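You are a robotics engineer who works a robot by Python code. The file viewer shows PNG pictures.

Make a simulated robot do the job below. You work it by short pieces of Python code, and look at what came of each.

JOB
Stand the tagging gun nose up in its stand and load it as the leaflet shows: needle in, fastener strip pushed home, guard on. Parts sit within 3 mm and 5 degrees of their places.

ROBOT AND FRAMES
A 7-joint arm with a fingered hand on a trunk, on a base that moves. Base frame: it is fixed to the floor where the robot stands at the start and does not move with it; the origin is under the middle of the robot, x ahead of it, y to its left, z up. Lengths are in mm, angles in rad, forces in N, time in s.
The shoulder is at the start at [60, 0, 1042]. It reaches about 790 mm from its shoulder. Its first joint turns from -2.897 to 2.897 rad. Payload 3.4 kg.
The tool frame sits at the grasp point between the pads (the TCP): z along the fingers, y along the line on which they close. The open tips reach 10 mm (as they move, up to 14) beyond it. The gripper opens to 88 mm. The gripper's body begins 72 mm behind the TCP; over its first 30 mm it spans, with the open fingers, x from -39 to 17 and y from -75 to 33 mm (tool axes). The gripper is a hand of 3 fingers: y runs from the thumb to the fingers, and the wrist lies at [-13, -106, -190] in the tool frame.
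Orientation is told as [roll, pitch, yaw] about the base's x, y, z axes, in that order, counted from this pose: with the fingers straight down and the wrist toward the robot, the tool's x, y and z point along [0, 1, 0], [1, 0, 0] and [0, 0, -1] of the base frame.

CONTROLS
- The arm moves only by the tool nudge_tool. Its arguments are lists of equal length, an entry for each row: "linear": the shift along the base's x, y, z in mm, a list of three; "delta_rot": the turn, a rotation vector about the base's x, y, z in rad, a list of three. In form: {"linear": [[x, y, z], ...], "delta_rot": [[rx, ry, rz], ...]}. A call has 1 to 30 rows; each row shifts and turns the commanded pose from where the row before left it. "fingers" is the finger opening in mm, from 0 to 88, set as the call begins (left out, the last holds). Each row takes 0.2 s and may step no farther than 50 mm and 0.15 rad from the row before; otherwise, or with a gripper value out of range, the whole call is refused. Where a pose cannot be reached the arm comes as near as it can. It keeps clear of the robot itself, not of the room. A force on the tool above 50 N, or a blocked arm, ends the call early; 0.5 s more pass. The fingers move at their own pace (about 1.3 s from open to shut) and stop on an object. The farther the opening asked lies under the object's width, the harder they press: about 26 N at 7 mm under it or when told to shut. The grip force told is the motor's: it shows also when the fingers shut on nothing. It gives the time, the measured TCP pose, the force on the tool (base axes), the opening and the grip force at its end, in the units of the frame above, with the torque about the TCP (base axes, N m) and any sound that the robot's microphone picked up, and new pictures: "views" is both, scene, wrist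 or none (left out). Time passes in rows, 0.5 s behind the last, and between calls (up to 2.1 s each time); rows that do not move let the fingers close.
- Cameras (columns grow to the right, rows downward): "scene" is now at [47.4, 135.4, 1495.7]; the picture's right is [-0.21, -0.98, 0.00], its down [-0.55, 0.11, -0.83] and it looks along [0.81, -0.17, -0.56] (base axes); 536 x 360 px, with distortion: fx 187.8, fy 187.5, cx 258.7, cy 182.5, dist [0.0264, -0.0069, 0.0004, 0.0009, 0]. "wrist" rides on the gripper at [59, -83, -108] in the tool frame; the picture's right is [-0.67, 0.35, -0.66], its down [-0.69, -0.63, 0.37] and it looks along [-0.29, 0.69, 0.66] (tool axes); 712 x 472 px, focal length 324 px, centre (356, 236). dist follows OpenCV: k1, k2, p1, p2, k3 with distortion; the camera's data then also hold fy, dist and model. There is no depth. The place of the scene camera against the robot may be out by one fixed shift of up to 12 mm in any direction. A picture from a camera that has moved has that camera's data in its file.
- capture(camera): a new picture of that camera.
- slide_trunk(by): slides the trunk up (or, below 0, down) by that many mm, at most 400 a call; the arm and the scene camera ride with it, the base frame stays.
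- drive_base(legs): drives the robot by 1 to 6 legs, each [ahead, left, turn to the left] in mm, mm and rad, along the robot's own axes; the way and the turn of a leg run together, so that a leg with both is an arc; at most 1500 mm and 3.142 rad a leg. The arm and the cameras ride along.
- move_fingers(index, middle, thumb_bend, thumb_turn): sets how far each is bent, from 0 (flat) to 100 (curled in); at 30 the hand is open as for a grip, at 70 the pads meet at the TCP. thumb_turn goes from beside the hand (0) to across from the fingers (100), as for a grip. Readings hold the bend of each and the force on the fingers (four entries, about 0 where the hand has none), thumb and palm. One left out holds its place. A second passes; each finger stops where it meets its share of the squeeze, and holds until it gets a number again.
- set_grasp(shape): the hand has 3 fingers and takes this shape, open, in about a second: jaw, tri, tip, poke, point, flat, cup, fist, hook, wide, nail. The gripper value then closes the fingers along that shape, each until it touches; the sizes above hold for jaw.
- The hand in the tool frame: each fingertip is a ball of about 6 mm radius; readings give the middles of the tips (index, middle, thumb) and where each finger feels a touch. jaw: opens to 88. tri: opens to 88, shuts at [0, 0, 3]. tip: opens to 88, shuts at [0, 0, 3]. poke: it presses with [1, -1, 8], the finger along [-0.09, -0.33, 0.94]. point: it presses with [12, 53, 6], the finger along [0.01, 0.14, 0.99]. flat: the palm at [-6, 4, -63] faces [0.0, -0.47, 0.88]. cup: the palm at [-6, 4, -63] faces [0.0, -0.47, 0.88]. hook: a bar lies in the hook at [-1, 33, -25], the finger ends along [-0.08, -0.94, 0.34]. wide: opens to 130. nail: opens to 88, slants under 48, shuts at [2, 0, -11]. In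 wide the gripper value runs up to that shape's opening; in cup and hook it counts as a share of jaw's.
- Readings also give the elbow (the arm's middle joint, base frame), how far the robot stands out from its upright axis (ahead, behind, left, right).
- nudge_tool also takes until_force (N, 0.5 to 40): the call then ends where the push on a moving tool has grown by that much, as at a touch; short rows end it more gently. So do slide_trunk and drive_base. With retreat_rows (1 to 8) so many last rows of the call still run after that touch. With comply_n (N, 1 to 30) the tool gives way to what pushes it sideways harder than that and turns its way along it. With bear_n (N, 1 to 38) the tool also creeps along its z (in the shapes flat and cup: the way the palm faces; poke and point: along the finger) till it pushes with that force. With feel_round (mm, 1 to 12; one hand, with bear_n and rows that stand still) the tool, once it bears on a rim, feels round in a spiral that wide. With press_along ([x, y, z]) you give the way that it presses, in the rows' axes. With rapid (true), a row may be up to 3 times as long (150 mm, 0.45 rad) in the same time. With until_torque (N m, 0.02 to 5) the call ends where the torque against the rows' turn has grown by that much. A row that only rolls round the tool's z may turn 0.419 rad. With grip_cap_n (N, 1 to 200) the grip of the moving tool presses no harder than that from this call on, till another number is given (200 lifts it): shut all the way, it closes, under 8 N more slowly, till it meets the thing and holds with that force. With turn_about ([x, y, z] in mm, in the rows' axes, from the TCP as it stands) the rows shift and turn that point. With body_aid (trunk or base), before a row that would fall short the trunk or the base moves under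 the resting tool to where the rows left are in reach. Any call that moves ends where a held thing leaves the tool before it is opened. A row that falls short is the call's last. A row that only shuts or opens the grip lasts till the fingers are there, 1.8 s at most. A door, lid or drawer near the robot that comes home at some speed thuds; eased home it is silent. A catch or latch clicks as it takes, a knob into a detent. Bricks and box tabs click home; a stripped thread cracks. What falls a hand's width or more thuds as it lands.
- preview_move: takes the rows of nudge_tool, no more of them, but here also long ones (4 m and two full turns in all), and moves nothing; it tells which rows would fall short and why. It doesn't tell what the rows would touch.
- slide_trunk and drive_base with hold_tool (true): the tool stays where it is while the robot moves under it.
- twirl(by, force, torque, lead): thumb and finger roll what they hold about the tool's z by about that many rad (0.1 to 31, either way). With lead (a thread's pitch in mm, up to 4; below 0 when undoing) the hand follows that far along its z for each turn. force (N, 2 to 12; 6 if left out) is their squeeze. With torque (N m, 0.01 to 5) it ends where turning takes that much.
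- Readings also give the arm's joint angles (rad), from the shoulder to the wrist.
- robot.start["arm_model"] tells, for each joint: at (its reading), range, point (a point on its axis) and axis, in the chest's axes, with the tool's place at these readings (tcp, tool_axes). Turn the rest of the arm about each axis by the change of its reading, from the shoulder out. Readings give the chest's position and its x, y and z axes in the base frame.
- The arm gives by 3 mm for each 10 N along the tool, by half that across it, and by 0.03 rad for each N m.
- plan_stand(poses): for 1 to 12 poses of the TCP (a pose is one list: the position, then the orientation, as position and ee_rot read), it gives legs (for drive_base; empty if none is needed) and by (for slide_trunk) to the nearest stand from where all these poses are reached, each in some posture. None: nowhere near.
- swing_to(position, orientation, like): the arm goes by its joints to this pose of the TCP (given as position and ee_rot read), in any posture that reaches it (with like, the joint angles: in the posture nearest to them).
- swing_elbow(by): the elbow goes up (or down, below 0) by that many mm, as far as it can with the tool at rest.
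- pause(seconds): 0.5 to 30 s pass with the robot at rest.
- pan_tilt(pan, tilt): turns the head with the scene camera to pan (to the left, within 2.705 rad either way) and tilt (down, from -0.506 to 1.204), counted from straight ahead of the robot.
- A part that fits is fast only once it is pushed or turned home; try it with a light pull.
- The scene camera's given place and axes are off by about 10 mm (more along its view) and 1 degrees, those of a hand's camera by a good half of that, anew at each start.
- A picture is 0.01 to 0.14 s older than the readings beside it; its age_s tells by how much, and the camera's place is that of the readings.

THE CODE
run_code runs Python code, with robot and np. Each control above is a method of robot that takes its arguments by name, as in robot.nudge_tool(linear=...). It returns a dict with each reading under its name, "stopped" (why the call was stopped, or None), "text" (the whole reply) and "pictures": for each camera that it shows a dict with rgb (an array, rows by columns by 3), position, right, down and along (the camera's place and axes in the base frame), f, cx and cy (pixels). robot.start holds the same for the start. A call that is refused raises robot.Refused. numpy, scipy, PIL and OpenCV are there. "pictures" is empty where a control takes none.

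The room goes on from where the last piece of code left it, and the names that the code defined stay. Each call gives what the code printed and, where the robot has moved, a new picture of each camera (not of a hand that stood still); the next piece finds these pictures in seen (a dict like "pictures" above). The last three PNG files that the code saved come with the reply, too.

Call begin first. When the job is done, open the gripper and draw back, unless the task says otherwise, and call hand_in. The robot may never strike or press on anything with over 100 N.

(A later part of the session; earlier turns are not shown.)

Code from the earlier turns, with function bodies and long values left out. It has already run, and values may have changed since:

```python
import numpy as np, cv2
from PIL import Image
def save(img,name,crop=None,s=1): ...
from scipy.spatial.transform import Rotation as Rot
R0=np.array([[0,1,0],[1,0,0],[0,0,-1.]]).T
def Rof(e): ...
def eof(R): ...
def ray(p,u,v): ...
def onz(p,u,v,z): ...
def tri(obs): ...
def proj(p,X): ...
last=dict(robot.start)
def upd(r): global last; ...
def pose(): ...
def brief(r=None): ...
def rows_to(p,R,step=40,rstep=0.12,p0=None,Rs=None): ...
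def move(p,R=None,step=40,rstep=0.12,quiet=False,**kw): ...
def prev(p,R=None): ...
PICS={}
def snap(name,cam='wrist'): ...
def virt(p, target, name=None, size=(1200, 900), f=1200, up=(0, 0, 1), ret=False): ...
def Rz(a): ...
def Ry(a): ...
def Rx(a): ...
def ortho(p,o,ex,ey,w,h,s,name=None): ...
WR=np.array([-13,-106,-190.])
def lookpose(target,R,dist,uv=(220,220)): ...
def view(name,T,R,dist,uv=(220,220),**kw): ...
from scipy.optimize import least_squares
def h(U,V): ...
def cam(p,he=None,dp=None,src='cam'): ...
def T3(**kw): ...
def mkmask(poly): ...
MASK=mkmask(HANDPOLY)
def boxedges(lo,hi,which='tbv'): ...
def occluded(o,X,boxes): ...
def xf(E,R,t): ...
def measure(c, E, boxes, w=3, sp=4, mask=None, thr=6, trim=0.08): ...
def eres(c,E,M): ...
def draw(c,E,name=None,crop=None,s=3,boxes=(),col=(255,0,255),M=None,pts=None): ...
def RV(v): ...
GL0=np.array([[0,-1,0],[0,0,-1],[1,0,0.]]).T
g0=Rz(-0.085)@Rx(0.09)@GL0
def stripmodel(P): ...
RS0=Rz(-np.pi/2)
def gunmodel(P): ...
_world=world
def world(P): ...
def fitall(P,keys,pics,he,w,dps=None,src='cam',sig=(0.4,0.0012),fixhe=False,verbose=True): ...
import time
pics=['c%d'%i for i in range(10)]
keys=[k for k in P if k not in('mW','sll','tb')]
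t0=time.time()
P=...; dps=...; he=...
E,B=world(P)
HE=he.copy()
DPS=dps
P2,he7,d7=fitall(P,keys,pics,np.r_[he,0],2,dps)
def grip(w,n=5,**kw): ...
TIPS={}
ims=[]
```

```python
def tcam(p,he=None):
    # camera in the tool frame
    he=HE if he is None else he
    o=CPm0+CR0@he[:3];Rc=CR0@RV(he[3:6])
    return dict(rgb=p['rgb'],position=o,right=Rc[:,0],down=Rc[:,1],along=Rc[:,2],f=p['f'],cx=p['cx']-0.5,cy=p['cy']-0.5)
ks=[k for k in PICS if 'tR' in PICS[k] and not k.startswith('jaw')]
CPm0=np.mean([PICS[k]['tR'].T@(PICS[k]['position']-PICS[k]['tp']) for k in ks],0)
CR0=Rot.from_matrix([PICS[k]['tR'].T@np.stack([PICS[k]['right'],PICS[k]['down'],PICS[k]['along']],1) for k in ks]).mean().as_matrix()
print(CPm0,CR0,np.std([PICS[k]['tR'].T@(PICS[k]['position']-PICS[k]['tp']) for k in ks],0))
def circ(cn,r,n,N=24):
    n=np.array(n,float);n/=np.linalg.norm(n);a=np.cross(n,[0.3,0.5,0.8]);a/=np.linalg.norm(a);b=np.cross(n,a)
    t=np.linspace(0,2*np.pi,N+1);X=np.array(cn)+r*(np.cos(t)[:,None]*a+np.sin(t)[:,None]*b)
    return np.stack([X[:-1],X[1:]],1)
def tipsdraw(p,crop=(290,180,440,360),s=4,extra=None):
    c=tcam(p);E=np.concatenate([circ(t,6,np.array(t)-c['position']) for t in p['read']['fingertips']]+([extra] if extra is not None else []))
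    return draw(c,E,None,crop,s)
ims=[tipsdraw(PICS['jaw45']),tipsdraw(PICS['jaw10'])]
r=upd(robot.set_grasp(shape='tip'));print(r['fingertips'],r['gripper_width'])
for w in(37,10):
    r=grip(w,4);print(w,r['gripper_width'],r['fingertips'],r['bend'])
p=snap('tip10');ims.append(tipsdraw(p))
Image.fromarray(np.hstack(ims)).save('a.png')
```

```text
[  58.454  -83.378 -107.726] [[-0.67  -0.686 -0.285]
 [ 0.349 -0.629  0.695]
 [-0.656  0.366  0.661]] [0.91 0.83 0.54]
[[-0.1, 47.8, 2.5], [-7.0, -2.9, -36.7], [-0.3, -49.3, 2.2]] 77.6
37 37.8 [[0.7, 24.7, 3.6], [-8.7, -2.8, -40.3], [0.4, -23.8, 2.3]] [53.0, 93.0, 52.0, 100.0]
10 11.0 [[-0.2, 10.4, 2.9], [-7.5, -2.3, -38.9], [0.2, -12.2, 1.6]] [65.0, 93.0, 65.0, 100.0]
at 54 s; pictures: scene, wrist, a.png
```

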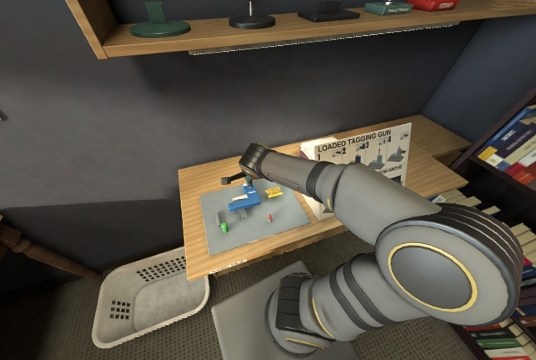

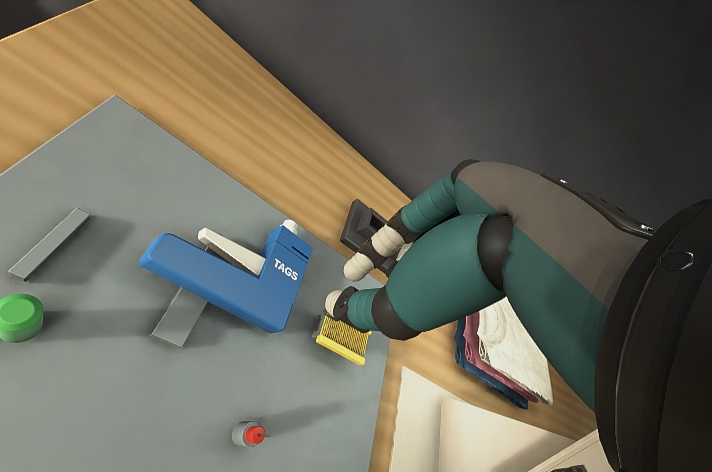

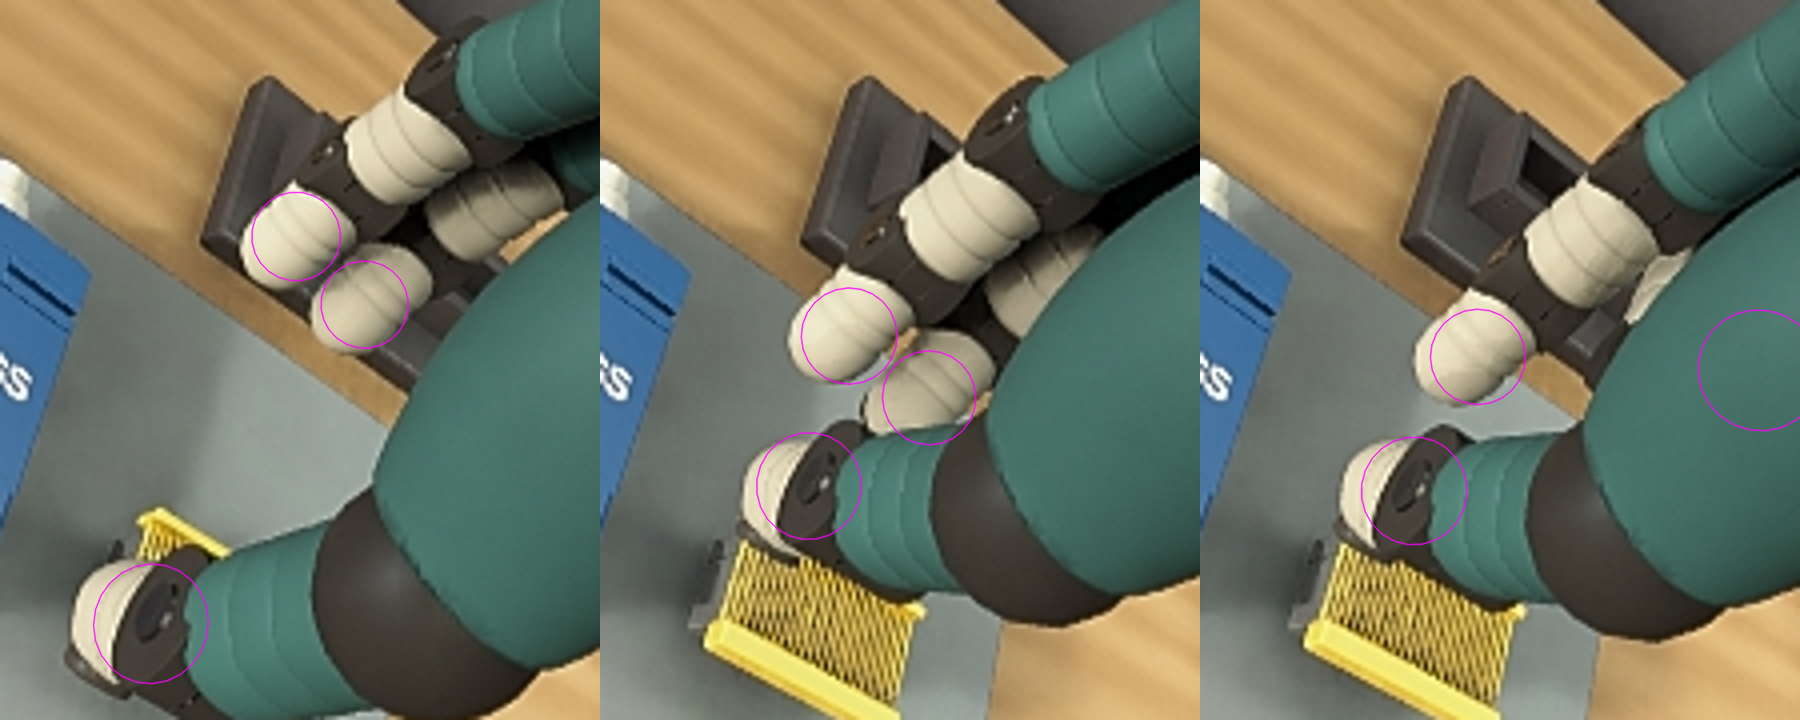

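```python
r=upd(robot.set_grasp(shape='jaw'))
AM=robot.start['arm_model']
def fk(q,chest=None):
    chest=np.array(last['chest position'] if chest is None else chest,float)
    R=np.eye(3);t=np.zeros(3);pts=[]
    for i in range(7):
        a=np.array(AM['axis'][i]);a/=np.linalg.norm(a);p=np.array(AM['point'][i])
        pts.append(R@p+t+chest)
        Ri=RV(a*(q[i]-AM['at'][i]));t=R@(p-Ri@p)+t;R=R@Ri
    return R@np.array(AM['tcp'])+t+chest,R@np.array(AM['tool_axes']).T,np.array(pts)
a,b,pts=fk(last['joint angles']);print(a,last['position'],eof(b),last['ee_rot']);print(pts)
LO,HI=np.array(AM['range']).T
def ik(p,R,q0,chest=None,wq=0.3):
    q0=np.clip(q0,LO+1e-3,HI-1e-3)
    def f(q):
        a,b,_=fk(q,chest);return np.r_[a-p,Rot.from_matrix(b@R.T).as_rotvec()*300,(q-q0)*wq]
    s=least_squares(f,q0,bounds=(LO,HI));return s.x,np.linalg.norm(s.fun[:6])
Rg=RV([P['ga'],P['gb'],P['gc']])@g0;tg=np.array([P['gx'],P['gy'],P['gz']])
print(Rg)
phi=np.radians(20)
Rgt=np.stack([[0,np.sin(phi),np.cos(phi)],[1,0,0],[0,np.cos(phi),-np.sin(phi)]],1)
tgt=np.array([-22.6,-2.5,72])-3*Rgt[:,2]
Rpick=Rg@Rgt;ppick=tg+Rg@tgt
Rs=Rz(P['syaw'])@RS0
floor=815.0
ts=np.array([P['sx'],P['sy'],floor])+Rs@np.array([P['gL']/2,0,0])
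Rplace=Rs@Rgt;pplace=ts+Rs@tgt
print(ppick,eof(Rpick),ppick+Rpick@WR);print(pplace,eof(Rplace),pplace+Rplace@WR)
for p_,R_ in((ppick+[0,0,90],Rpick),(ppick,Rpick),(pplace+[0,0,60],Rplace),(pplace,Rplace)):
    for q0 in([0.62,0.414,1.096,1.937,-0.951,1.456,2.337],[0,0.6,0,1.3,-1,1.5,1.5]):
        q,e=ik(p_,R_,np.array(q0));print(q,round(e,1),fk(q)[2][3])
prev(ppick+[0,0,90],Rpick)
```

```text
[ 518.537  -41.16  1001.08 ] [518.3, -39.9, 1001.5] [ 0.002  0.003 -0.304] [0.002, 0.003, -0.302]
[[ 150.7      0.2    884.5  ]
 [ 150.87     0.21  1038.   ]
 [ 132.456  -25.242 1109.53 ]
 [ 122.681  -84.032 1285.179]
 [ 226.341  -69.661 1275.169]
 [ 414.212  -22.009 1191.197]
 [ 454.295  -34.499 1135.11 ]]
[[-0.064  0.023  0.998]
 [-0.987  0.146 -0.067]
 [-0.147 -0.989  0.014]]
[614.415 -76.328 825.953] [-0.335  0.148 -1.636] [ 669.633   -2.021 1023.271]
[ 711.985 -289.611  888.026] [ 1.222  0.    -1.674] [ 540.901 -165.31   940.794]
[ 0.44   0.989  0.843  1.09  -1.068  1.782  1.817] 0.0 [ 369.902  -74.904 1161.881]
[ 0.089  0.837  0.151  1.09  -0.586  1.584  1.635] 0.0 [ 366.515  -14.074 1187.188]
[ 0.422  1.132  0.776  1.133 -1.113  1.629  1.91 ] 0.0 [ 385.142  -78.933 1126.4  ]
[ 0.094  0.986  0.155  1.133 -0.617  1.421  1.734] 0.0 [ 386.196  -16.774 1153.303]
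[ 0.323  0.709 -0.095  1.722  0.617 -0.633  1.009] 0.0 [ 335.112  -65.022 1213.415]
[-0.258  0.932 -0.847  1.723  0.418 -0.42   1.72 ] 0.0 [ 372.643   32.03  1174.992]
[ 0.37   0.873 -0.038  1.673  0.547 -0.746  1.074] 0.0 [ 356.932  -81.234 1178.974]
[-0.119  1.018 -0.653  1.673  0.527 -0.557  1.586] 0.0 [ 387.66     7.394 1151.317]
every row is in reach
fingertips at the last pose, as now bent (base frame): [[617.0, -124.0, 903.0], [603.0, -124.0, 906.0], [619.0, -26.0, 920.0]]
at 55 s; pictures: scene, wrist
```

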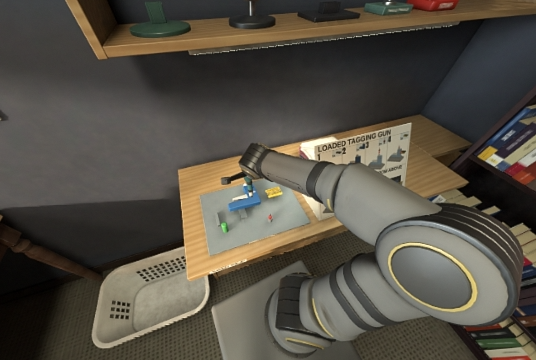

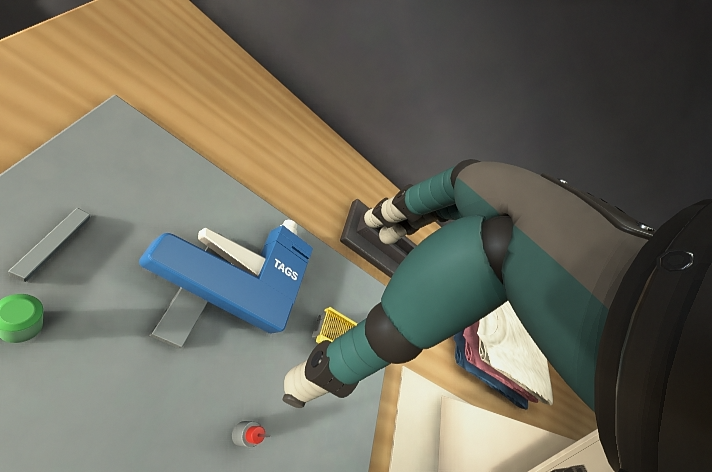

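```python
move(ppick+[0,0,110],Rpick,rstep=0.08,fingers=66)
print(last['joint angles'],last['elbow'])
move(ppick-Rg[:,1]*45,Rpick,step=15)
upd(robot.pause(seconds=0.5))
p=snap('pp1');print(last['joint angles'],last['elbow'])
E,B=world(P)
c=cam(p)
draw(c,E,'a.png',(60,100,520,460),3,B,pts=[ppick+Rpick@np.array(t) for t in last['fingertips']])
a0,R_=pose()
L1,D1=rows_to(ppick+[0,0,130],Rpick)
L2,D2=rows_to(pplace+[-20,0,80],Rplace,p0=ppick+[0,0,130],Rs=Rpick)
L3,D3=rows_to(pplace,Rplace,p0=pplace+[-20,0,80],Rs=Rplace)
print(robot.preview_move(linear=L1+L2+L3,delta_rot=D1+D2+D3)['text'])
```

```text
t 59.2 pos [616.7, -74.4, 933.6] rot [-0.336, 0.148, -1.64] F [0.1, 0.0, 0.1] M [0.01, 0.01, 0.0] w 66.3 g 0.1 stop None
[2.663, -1.045, 2.129, 1.042, 0.264, 1.567, 1.194] [372.4, 81.8, 1152.0]
t 61.2 pos [613.2, -83.7, 870.7] rot [-0.336, 0.147, -1.636] F [-0.3, 0.0, -0.9] M [-0.01, 0.0, 0.02] w 66.3 g 0.1 stop None
[2.655, -1.129, 2.15, 1.134, 0.318, 1.426, 1.21] [382.7, 88.2, 1130.6]
every row is in reach
fingertips at the last pose, as now bent (base frame): [[712.0, -328.0, 891.0], [708.0, -328.0, 878.0], [718.0, -249.0, 886.0]]
at 62 s; pictures: scene, wrist, a.png
```

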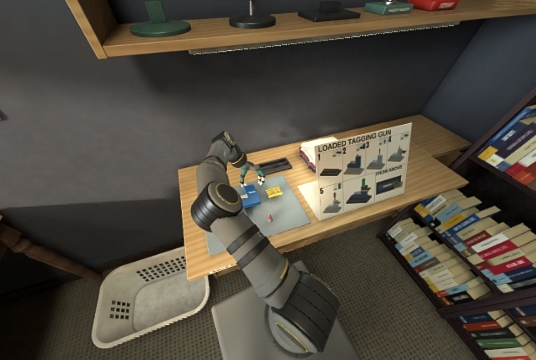

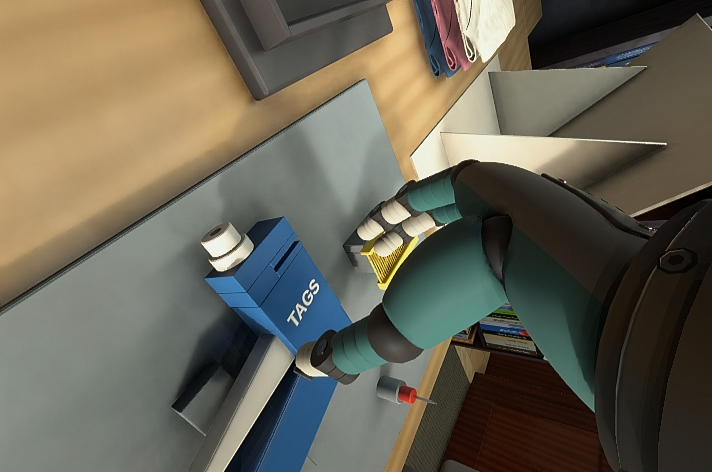

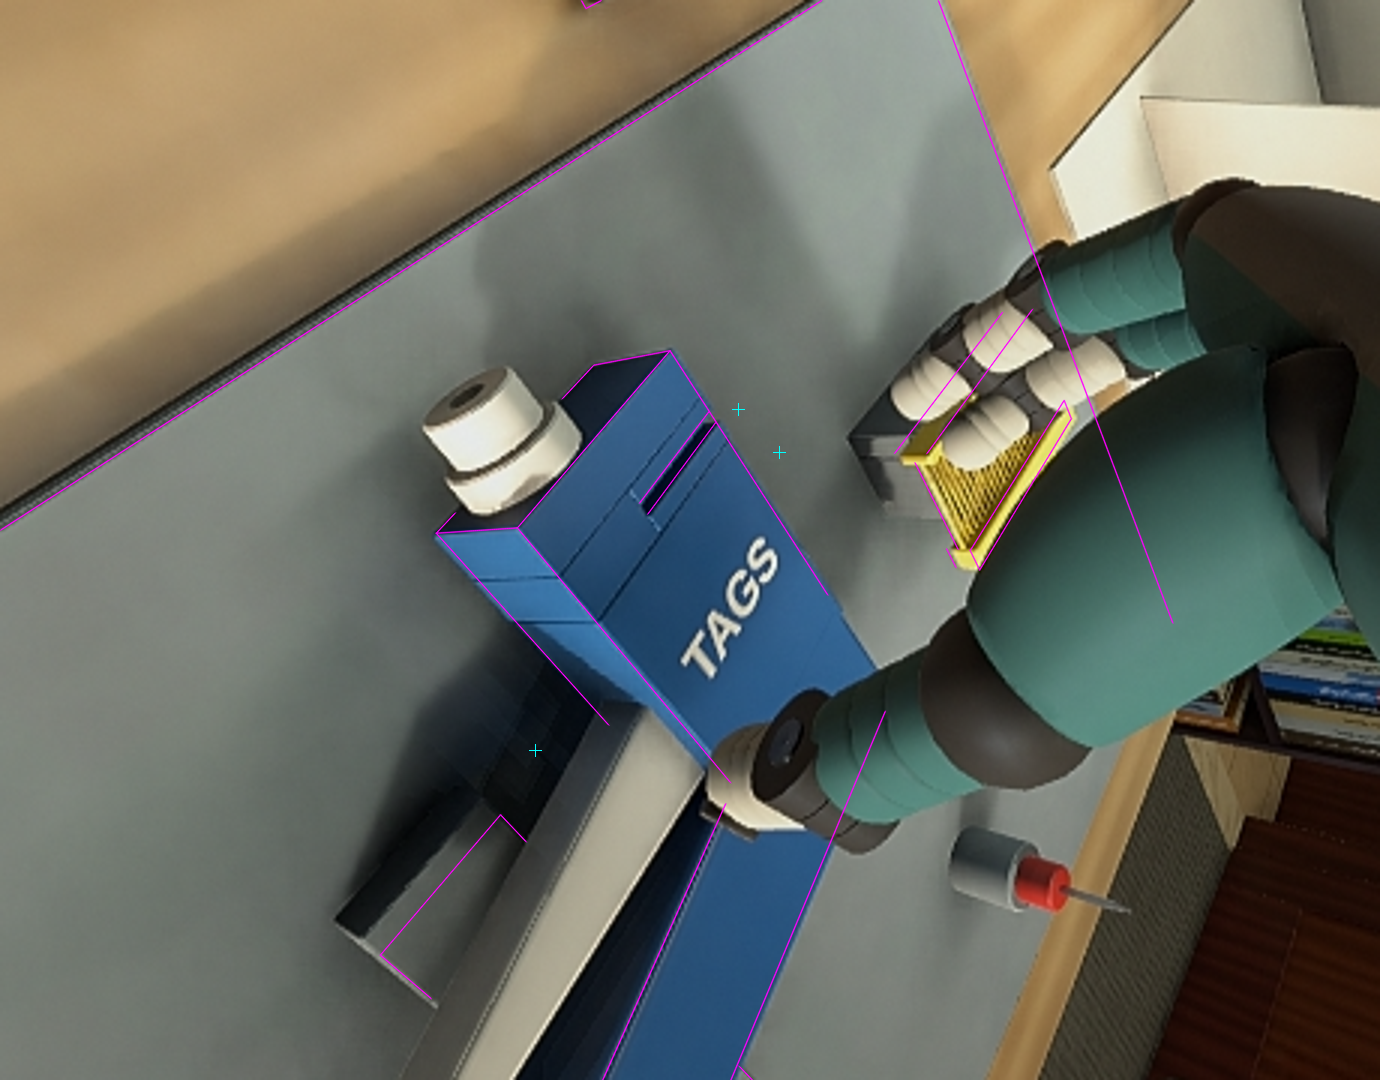

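```python
r=move(ppick,Rpick,step=5,until_force=4)
upd(robot.pause(seconds=0.5));brief()
print('err',pose()[0]-ppick,last['finger forces'])
p=snap('pp2')
_=draw(cam(p),E,'a.png',(160,100,560,460),3,B)
```

```text
t 64.2 pos [614.4, -75.9, 824.2] rot [-0.336, 0.147, -1.636] F [-0.2, -0.2, 1.1] M [-0.06, -0.02, 0.01] w 65.9 g 0.1 stop None
t 64.7 pos [614.4, -75.8, 824.0] rot [-0.336, 0.145, -1.636] F [-0.5, -0.5, 2.9] M [-0.05, 0.04, 0.03] w 65.9 g 0.2 stop None
err [-0.015  0.528 -1.953] [1.5, 0.0, 0.0, 0.0, 0.0, 0.0]
at 65 s; pictures: scene, wrist, a.png
```

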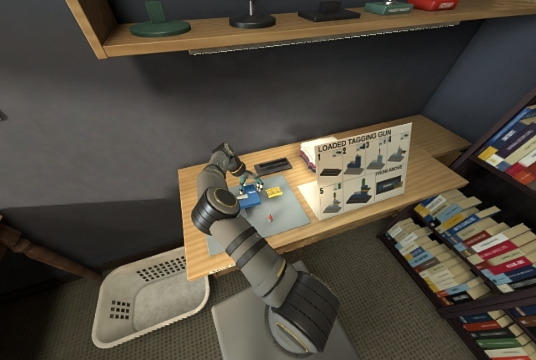

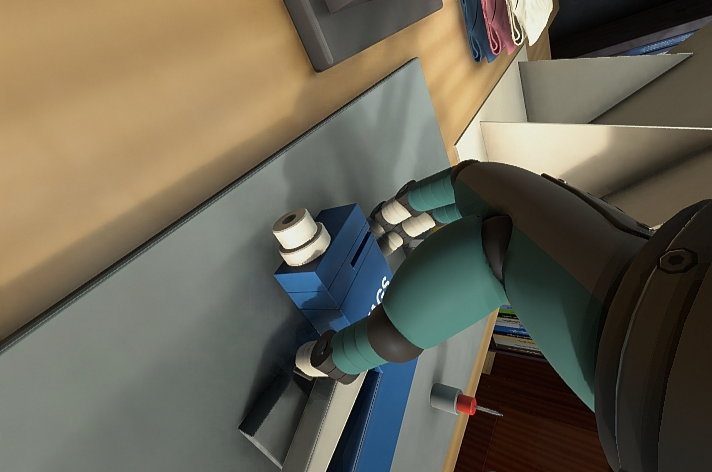

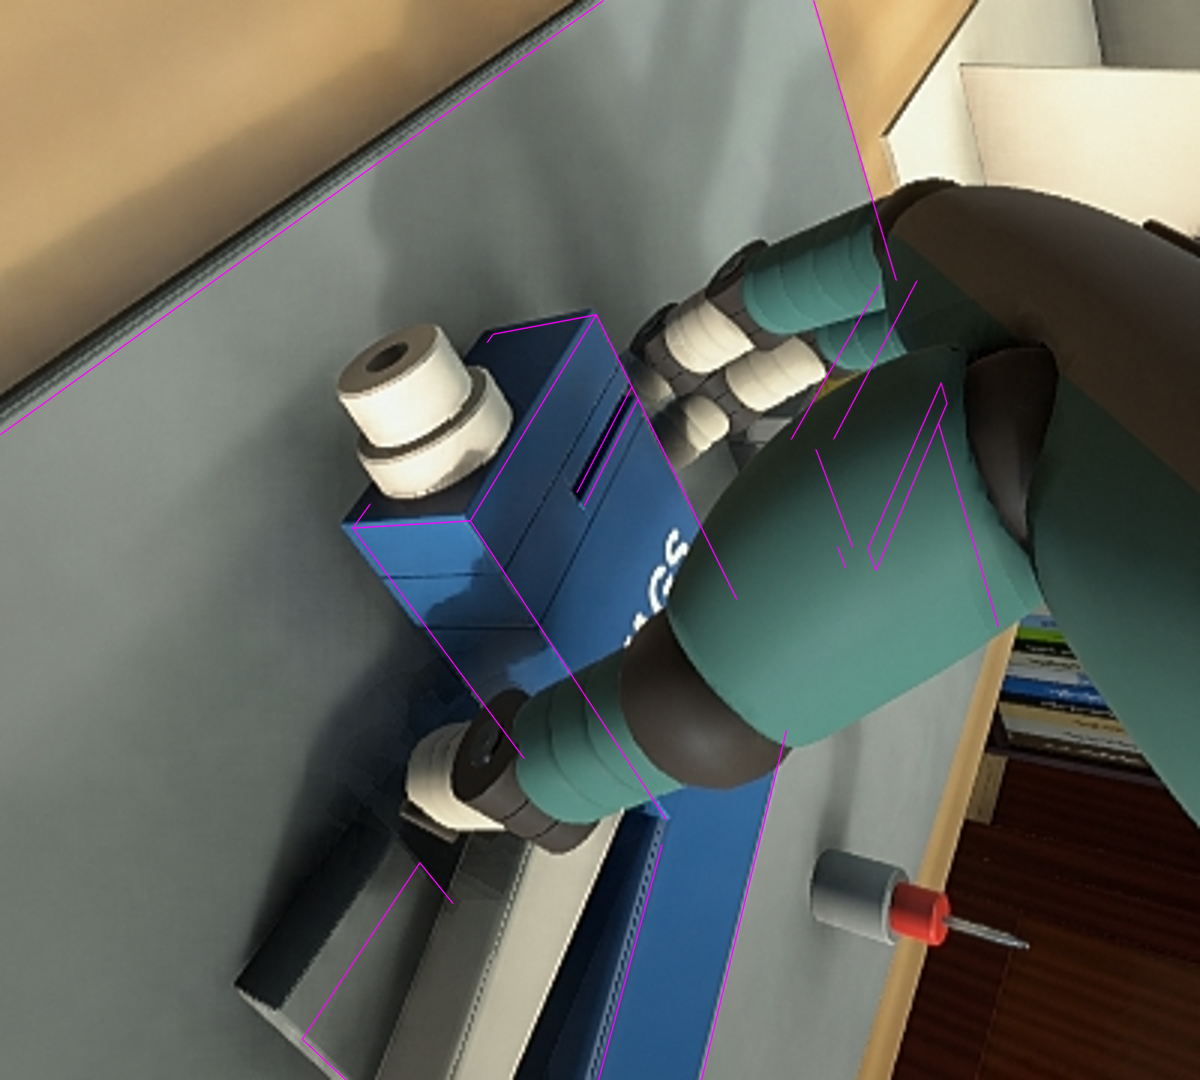

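```python
def rel(d,n=1,rot=(0,0,0),extra=0,quiet=False,**kw):
    L=[list(map(float,np.array(d)/n))]*n+[[0,0,0]]*extra;D=[list(map(float,np.array(rot)/n))]*n+[[0,0,0]]*extra
    r=upd(robot.nudge_tool(linear=L,delta_rot=D,**kw))
    if not quiet: brief()
    return r
rel([0,0,1.5],extra=2)
r=grip(50,3);brief()
r=grip(34,5);brief();print(r['finger forces'],r['fingertips'])
print(r['text'])
p=snap('g1')
_=draw(cam(p),E,'a.png',(160,100,560,460),3,B)
```

```text
t 65.9 pos [614.1, -75.4, 825.8] rot [-0.336, 0.147, -1.636] F [-0.5, 1.3, -0.7] M [0.01, 0.03, 0.02] w 66.4 g 0.1 stop None
t 67.3 pos [614.2, -74.9, 825.4] rot [-0.336, 0.147, -1.636] F [0.1, -0.6, 0.8] M [0.04, 0.03, 0.01] w 49.4 g 0.2 stop None
t 69.6 pos [614.2, -75.0, 825.3] rot [-0.336, 0.147, -1.636] F [0.3, -1.1, 0.0] M [-0.02, 0.01, 0.01] w 38.3 g 17.9 stop None
[11.6, 6.7, 0.1, 0.1, 18.3, 0.0] [[4.7, 25.0, 3.2], [-9.7, 25.8, 3.7], [-0.2, -26.9, 1.6]]
time: 69.6
position: [614.2, -75.0, 825.3]
ee_rot: [-0.336, 0.147, -1.636]
ft_force: [0.3, -1.1, 0.0]
mean force: [0.19, 0.04, -0.03]
moment: [-0.02, 0.01, 0.01]
gripper_width: 38.3
grip_force: 17.9
shape: jaw
bend: [52.0, 52.0, 55.0, 100.0]
finger forces: [11.6, 6.7, 0.1, 0.1, 18.3, 0.0]
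fingertips: [[4.7, 25.0, 3.2], [-9.7, 25.8, 3.7], [-0.2, -26.9, 1.6]]
touch: [[5.4, 22.0, 2.8], [-8.5, 22.5, 3.3], [0.1, -23.4, 2.0]]
joint angles: [2.651, -1.216, 2.178, 1.133, 0.367, 1.363, 1.248]
elbow: [382.2, 93.5, 1108.1]
joints allow a turn about the tool's z of: [0.349, -1.047]
trunk travel left (down, up): [-511.0, 79.0]
robot x, y, heading: [91.6, 1.2, 0.002]
stands out: [647.0, 245.0, 240.0, 238.0]
chest position: [91.4, 0.4, 1037.4]
chest axes: [[1.0, 0.0018, -0.0002], [-0.0018, 1.0, -0.0006], [0.0001, 0.0006, 1.0]]
head pan, tilt: [-0.449, 0.852]
at 70 s; pictures: scene, wrist, a.png
```

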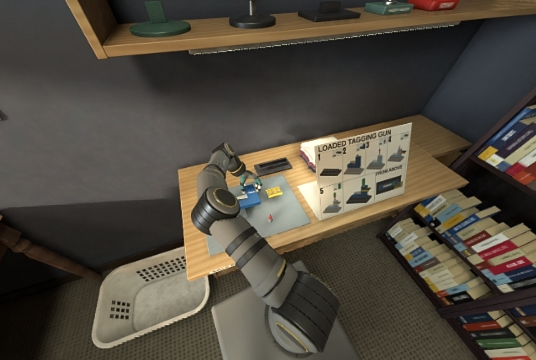

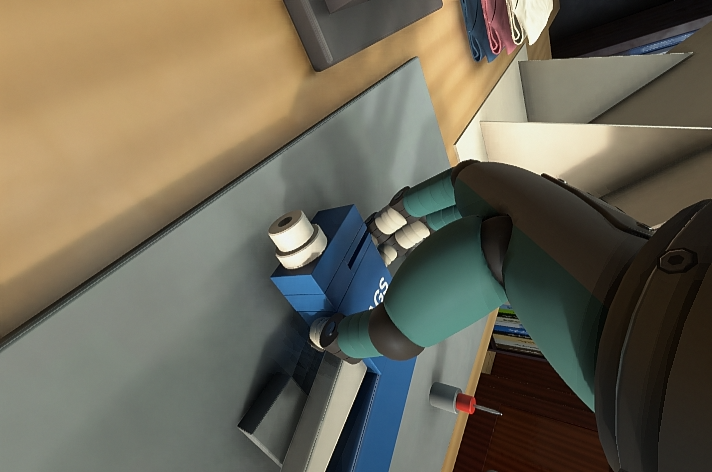

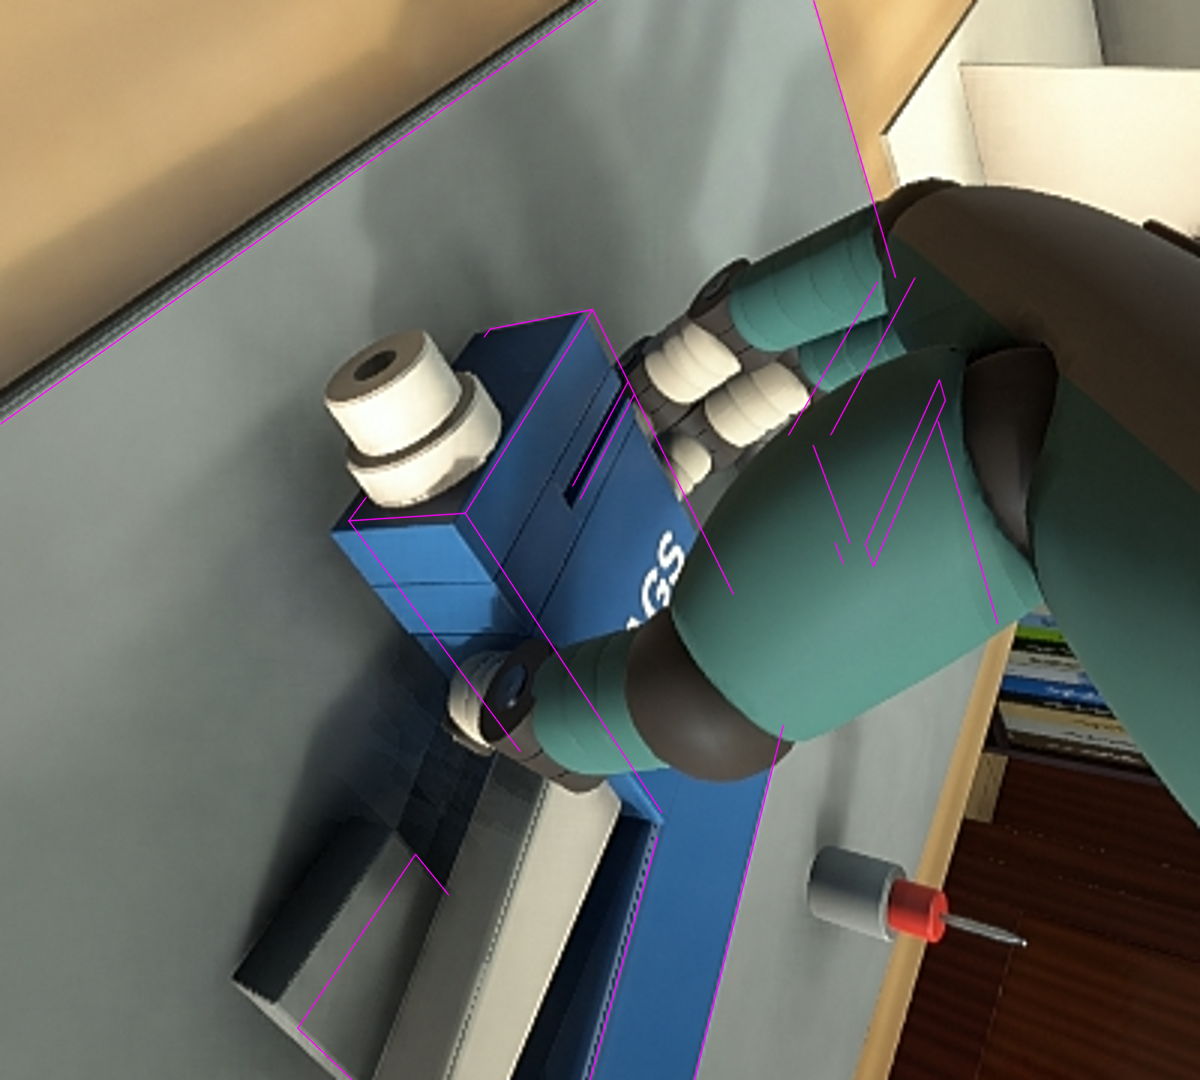

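```python
r=grip(30,3);brief();print(r['finger forces'],r['fingertips'])
rel([0,0,25],n=5,extra=3);print(last['finger forces'],last.get('mean force'))
p=snap('g2')
def fitpose(cs,E,B,R,t,masks=None,ws=(5,3,2,1.5),prior=(5,0.1),thr=6,ctr=None,verbose=True,Bw=()):
    # cs: list of cameras; E,B model in object frame
    E=np.array(E,float);masks=masks or [None]*len(cs);ctr=E.reshape(-1,3).mean(0) if ctr is None else np.array(ctr,float)
    Ri,ti=R.copy(),np.array(t,float);x=np.zeros(6)
    def ps(x):
        R=RV(x[3:])@Ri;return R,ti+Ri@ctr+x[:3]-R@ctr
    for w in ws:
        R,t=ps(x);Ms=[measure(c,xf(E,R,t),[(R,t,lo,hi) for lo,hi in B]+list(Bw),w,sp=3,mask=m,thr=thr) for c,m in zip(cs,masks)]
        def res(x):
            R,t=ps(x);r=np.concatenate([eres(c,xf(E,R,t),M) for c,M in zip(cs,Ms) if len(M)]);s2=(w/4)**2+0.1
            return np.r_[np.sign(r)*np.sqrt(s2*np.log1p(r*r/s2))/0.8,x[:3]/prior[0],x[3:]/prior[1]]
        s=least_squares(res,x,x_scale='jac');x=s.x
    R,t=ps(x);r=np.concatenate([eres(c,xf(E,R,t),M) for c,M in zip(cs,Ms) if len(M)])
    sd=np.sqrt(np.diag(np.linalg.inv(s.jac.T@s.jac)))
    if verbose: print('n',len(r),'mad %.2f'%np.median(np.abs(r)),'shift',x[:3],'rot deg',x[3:]*57.3,'sd',sd[:3],sd[3:]*57.3)
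    return R,t,Ms
GE,GB=gunmodel(P)
MG=mkmask([(366,215),(400,185),(455,155),(520,160),(650,220),(712,190),(712,472),(590,472),(590,415),(505,312),(420,350),(400,364),(360,368),(320,355),(305,335),(312,313),(345,312),(378,300),(388,272),(378,245)])
c=tcam(p)
Rtg,ttg,Ms=fitpose([c],GE,GB,Rgt.T,-Rgt.T@tgt+[0,-1.3,0],[MG],ws=(7,5,3,2,1.5))
_=draw(c,xf(GE,Rtg,ttg),'a.png',(220,170,480,472),4,[(Rtg,ttg,lo,hi) for lo,hi in GB],M=Ms[0])
```

```text
t 70.9 pos [614.2, -74.9, 825.4] rot [-0.336, 0.147, -1.636] F [-0.7, -0.3, 0.0] M [-0.03, 0.02, 0.05] w 35.1 g 19.4 stop None
[13.8, 7.7, 0.1, 0.1, 21.1, 0.1] [[4.7, 25.0, 3.2], [-9.7, 25.8, 3.7], [-0.2, -26.9, 1.6]]
t 72.7 pos [612.7, -76.7, 851.8] rot [-0.334, 0.148, -1.636] F [0.4, -0.5, -1.1] M [0.0, -0.01, -0.01] w 35.8 g 21.9 stop None
[14.4, 7.5, 0.1, 0.0, 21.7, 0.0] [0.09, 0.52, -0.83]
n 100 mad 0.71 shift [ 2.576 -6.587 -7.827] rot deg [3.808 2.847 3.527] sd [0.232 0.43  0.566] [0.421 0.231 0.231]
at 73 s; pictures: scene, wrist, a.png
```

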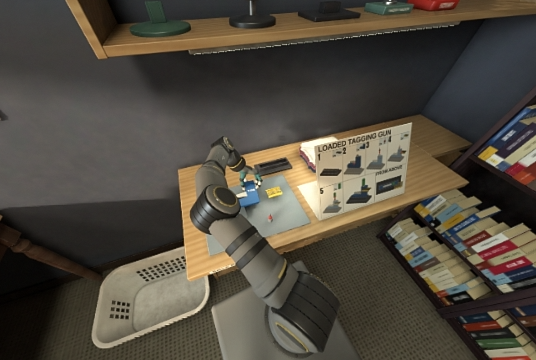

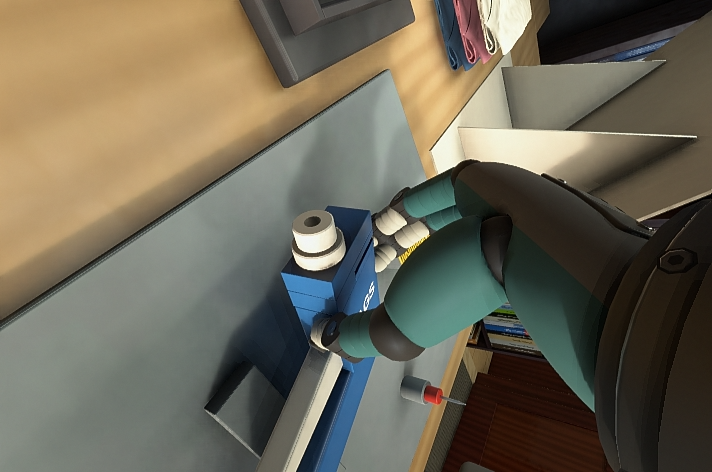

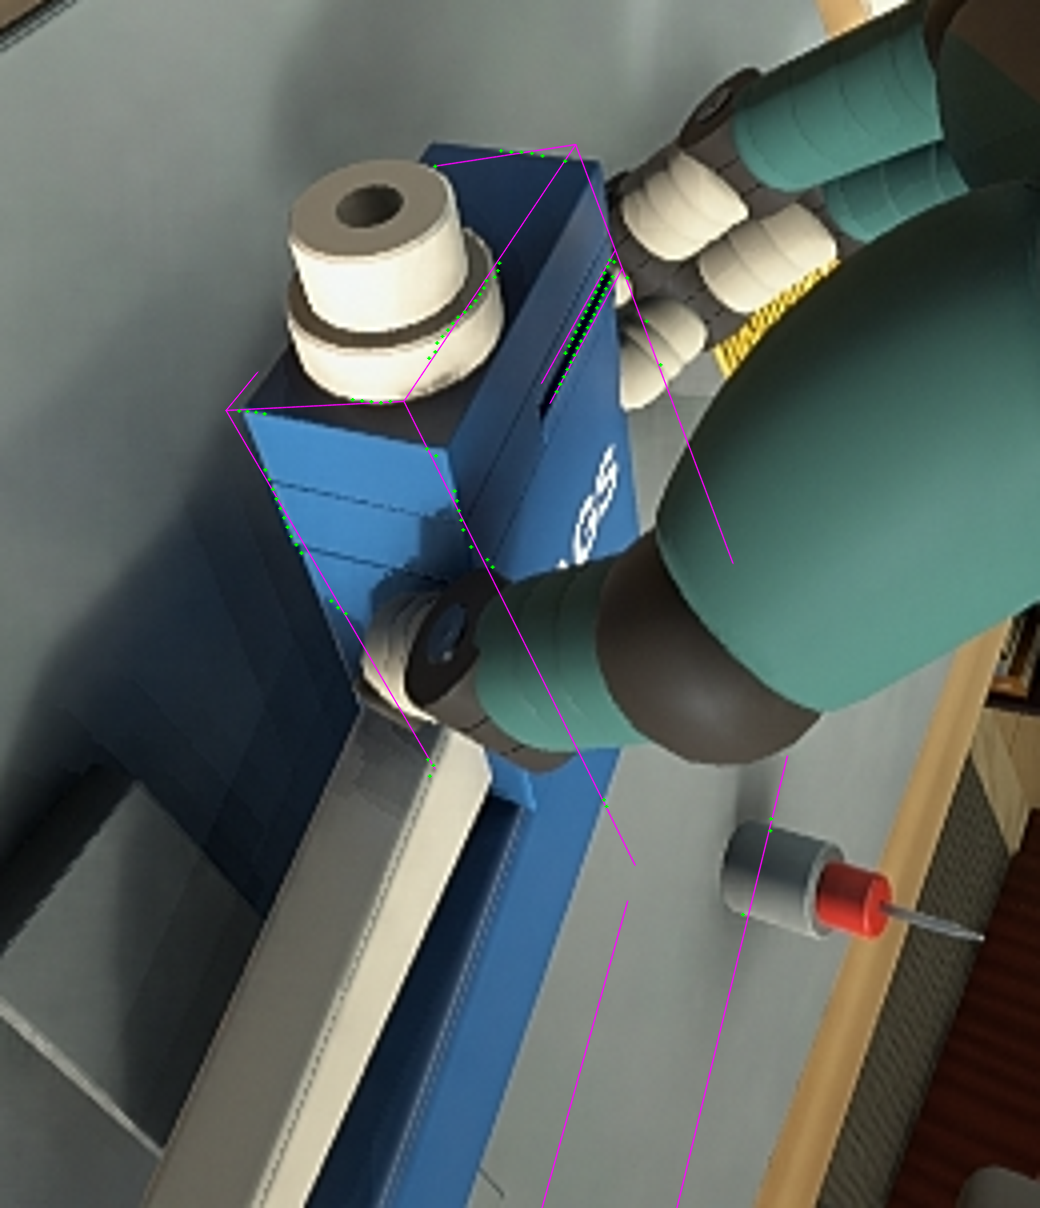

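```python
print(last['fingertips'],last.get('touch'),last['finger forces'],last['bend'])
def pnp(c,pairs,R,t):
    X=np.array([a for a,b in pairs],float);U=np.array([b for a,b in pairs],float)
    def res(x): return (proj(c,X@(RV(x[3:])@R).T+t+x[:3])-U).ravel()
    s=least_squares(res,np.zeros(6));print('pnp rms',np.std(s.fun).round(2));return RV(s.x[3:])@R,t+s.x[:3]
def z4(U,V,x0=220,y0=170,s=4): return (x0+(U+0.5)/s-0.5,y0+(V+0.5)/s-0.5)
t2=P['gt']/2;H=P['gH'];w=P['gw']
Rtg,ttg=pnp(c,[((0,-t2,H),z4(600,160)),((0,t2,H),z4(429,143)),((-w,t2,H),z4(243,410)),((-w,-t2,H),z4(447,451)),((-w,-t2,33.5),z4(535,810))],Rgt.T,-Rgt.T@tgt)
Rtg,ttg,Ms=fitpose([c],GE,GB,Rtg,ttg,[MG],ws=(4,3,2,1.5))
_=draw(c,xf(GE,Rtg,ttg),'a.png',(220,170,480,472),4,[(Rtg,ttg,lo,hi) for lo,hi in GB],M=Ms[0])
def gunstate():
    a,R=pose();Rw=R@Rtg;tw=a+R@ttg
    print('rel. to plan, deg about gun axes',Rot.from_matrix(Rgt@Rtg).as_rotvec()*57.3)
    print('tips in gun',(np.array(last['fingertips'])-ttg)@Rtg)
    print('corners',np.array([[0,t2,0],[-P['gL'],t2,0],[-70,t2,0],[0,t2,H]])@Rw.T+tw)
    return Rw,tw
_=gunstate()
```

```text
[[4.7, 25.0, 3.2], [-9.7, 25.8, 3.7], [-0.2, -26.9, 1.6]] [[4.5, 23.0, 3.3], [-9.3, 22.9, 3.6], [0.2, -24.0, 1.7]] [14.4, 7.5, 0.1, 0.0, 21.7, 0.0] [53.0, 52.0, 55.0, 100.0]
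pnp rms 0.94
n 247 mad 0.16 shift [ 0.367 -1.604 -1.493] rot deg [ 0.552 -0.136  1.05 ] sd [0.107 0.174 0.21 ] [0.131 0.08  0.116]
rel. to plan, deg about gun axes [18.934  0.172  1.165]
tips in gun [[  6.396  -1.383  74.38 ]
 [  7.1   -10.058  62.869]
 [-45.559  -4.695  71.249]]
corners [[549.383 -84.338 809.112]
 [557.998  49.05  831.844]
 [553.831 -15.472 820.848]
 [644.881 -96.318 843.216]]
at 73 s; pictures: a.png
```

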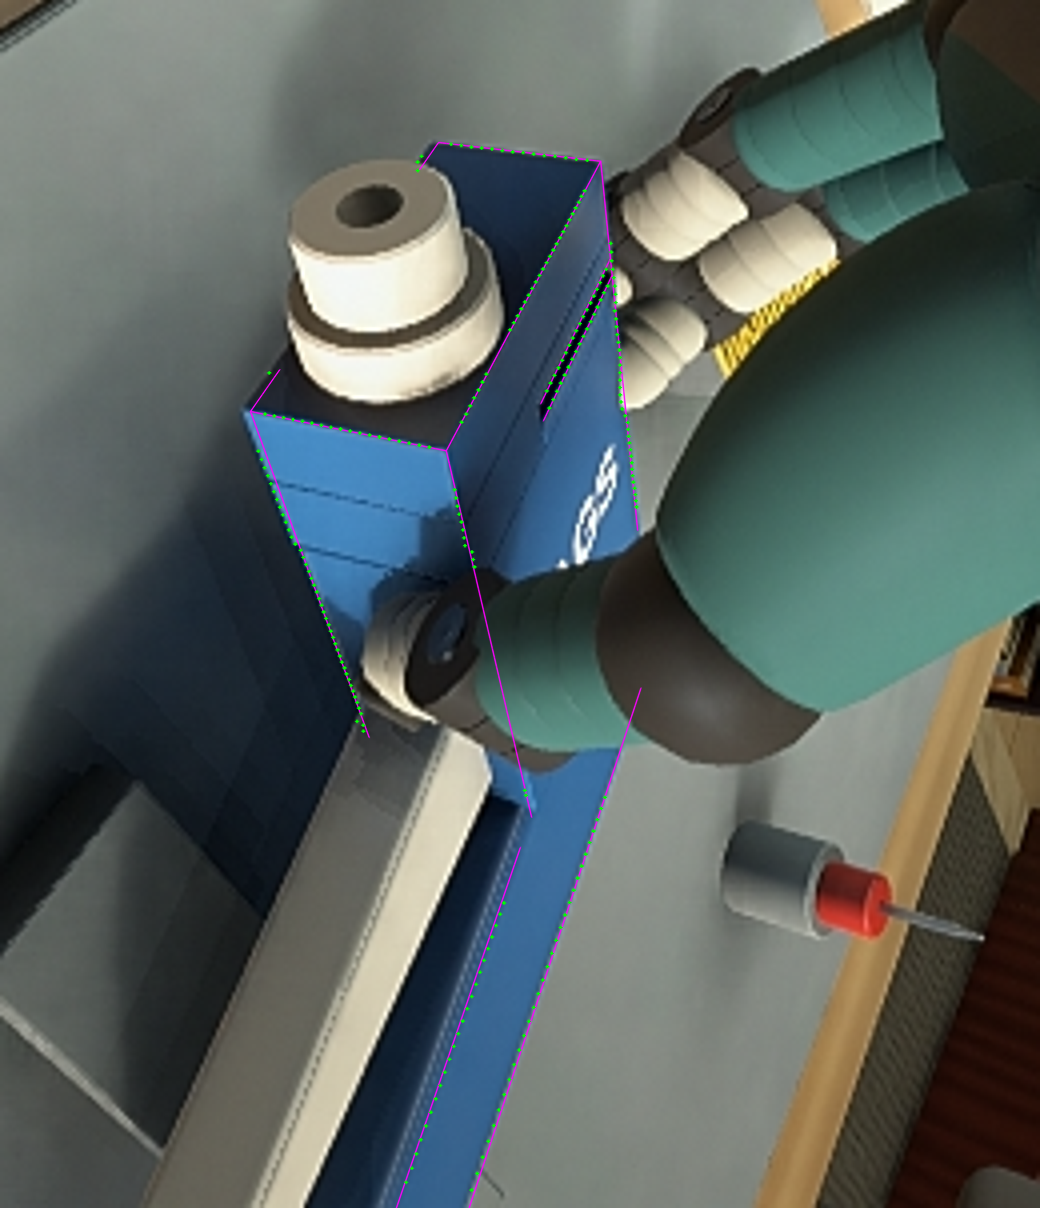

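```python
P.update(bL=110)
pics2=pics+['pp1','pp2']
dps={k:DPS.get(k,np.zeros(6)) for k in pics2}
MASK0=MASK.copy()
MASK=MASK0&mkmask([(350,225),(400,180),(455,155),(712,190),(712,472),(590,472),(505,312),(420,365),(350,390),(290,380),(290,340),(320,325),(370,300),(385,265),(355,250)])
he=HE.copy();P1=dict(P)
for w_ in(4,3,2,1.5):
    P1,he,dps=fitall(P1,keys,pics2,he,w_,dps)
print({k:round(float(v),3) for k,v in P1.items()})
for k in pics2: print(k,dps[k][:3],dps[k][3:]*1000)
E,B=world(P1)
_=draw(cam(PICS['pp2'],he,dps['pp2']),E,'a.png',(220,170,480,472),4,B)
```

```text
n 5832 mad 0.18 cost 677.9 he [-1.378  4.909 -8.647] [-0.021 -0.395 -0.055] [] sd [0.448 0.321 0.475]
n 5825 mad 0.172 cost 579.3 he [-1.41   4.866 -8.61 ] [-0.027 -0.39  -0.057] [] sd [0.447 0.321 0.474]
n 5787 mad 0.164 cost 446.3 he [-1.433  4.835 -8.51 ] [-0.033 -0.387 -0.054] [] sd [0.446 0.319 0.472]
n 5730 mad 0.155 cost 359.3 he [-1.458  4.86  -8.457] [-0.03  -0.387 -0.05 ] [] sd [0.445 0.319 0.472]
{'mx': 700.832, 'my': 132.64, 'mz': 805.452, 'myaw': -0.108, 'mL': 398.153, 'mW': 280.0, 'dx': 912.578, 'dy': 189.887, 'dz': 799.589, 'dyaw': -0.104, 'sx': 722.113, 'sy': -244.919, 'syaw': -0.103, 'sL': 178.703, 'sW': 78.456, 'sh': 11.772, 'rL': 150.028, 'rW': 36.534, 'rz': 831.93, 'pL': 136.497, 'pW': 23.575, 'pz': 829.961, 'gx': 540.442, 'gy': -93.047, 'gz': 815.93, 'ga': 0.057, 'gb': -0.017, 'gc': 0.019, 'gL': 135.675, 'gt': 20.56, 'gH': 102.235, 'gw': 45.387, 'hh': 26.99, 'hj': 33.946, 'slz': 86.309, 'slw': 2.685, 'sll': 25.0, 'bx': 506.5, 'by': -4.298, 'byaw': -0.106, 'bL': 109.191, 'bW': 24.724, 'bz': 814.781, 'tx': 558.732, 'ty': -163.76, 'tz': 830.713, 'tyaw': -0.109, 'tL': 61.602, 'tW': 37.412, 'tb': 2.7, 'th': 9.671, 'pb': 6.635, 'ph': 7.166}
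c0 [ 0.094 -0.098 -0.627] [-1.277  1.01  -0.272]
c1 [-0.561 -0.538  0.253] [-0.189 -0.338 -0.002]
c2 [ 0.364 -0.329  0.419] [-0.7   -0.732 -0.815]
c3 [ 0.108  0.687 -0.11 ] [ 1.019  0.041 -0.861]
c4 [ 0.32   0.298 -0.25 ] [0.699 1.466 0.034]
c5 [-0.127 -0.465  0.315] [ 0.21  -1.536 -1.963]
c6 [0.507 0.277 0.023] [ 0.204 -0.407  0.064]
c7 [ 0.211 -0.127 -0.64 ] [-0.031  0.489  1.211]
c8 [0.098 0.16  0.636] [-0.354 -0.627  0.43 ]
c9 [-0.354  0.365  0.294] [ 0.66  -1.85   0.805]
pp1 [-0.003 -0.22  -0.743] [ 0.802 -1.755 -0.573]
pp2 [-0.656 -0.01   0.43 ] [ 0.637 -0.757  1.748]
at 73 s; pictures: a.png
```

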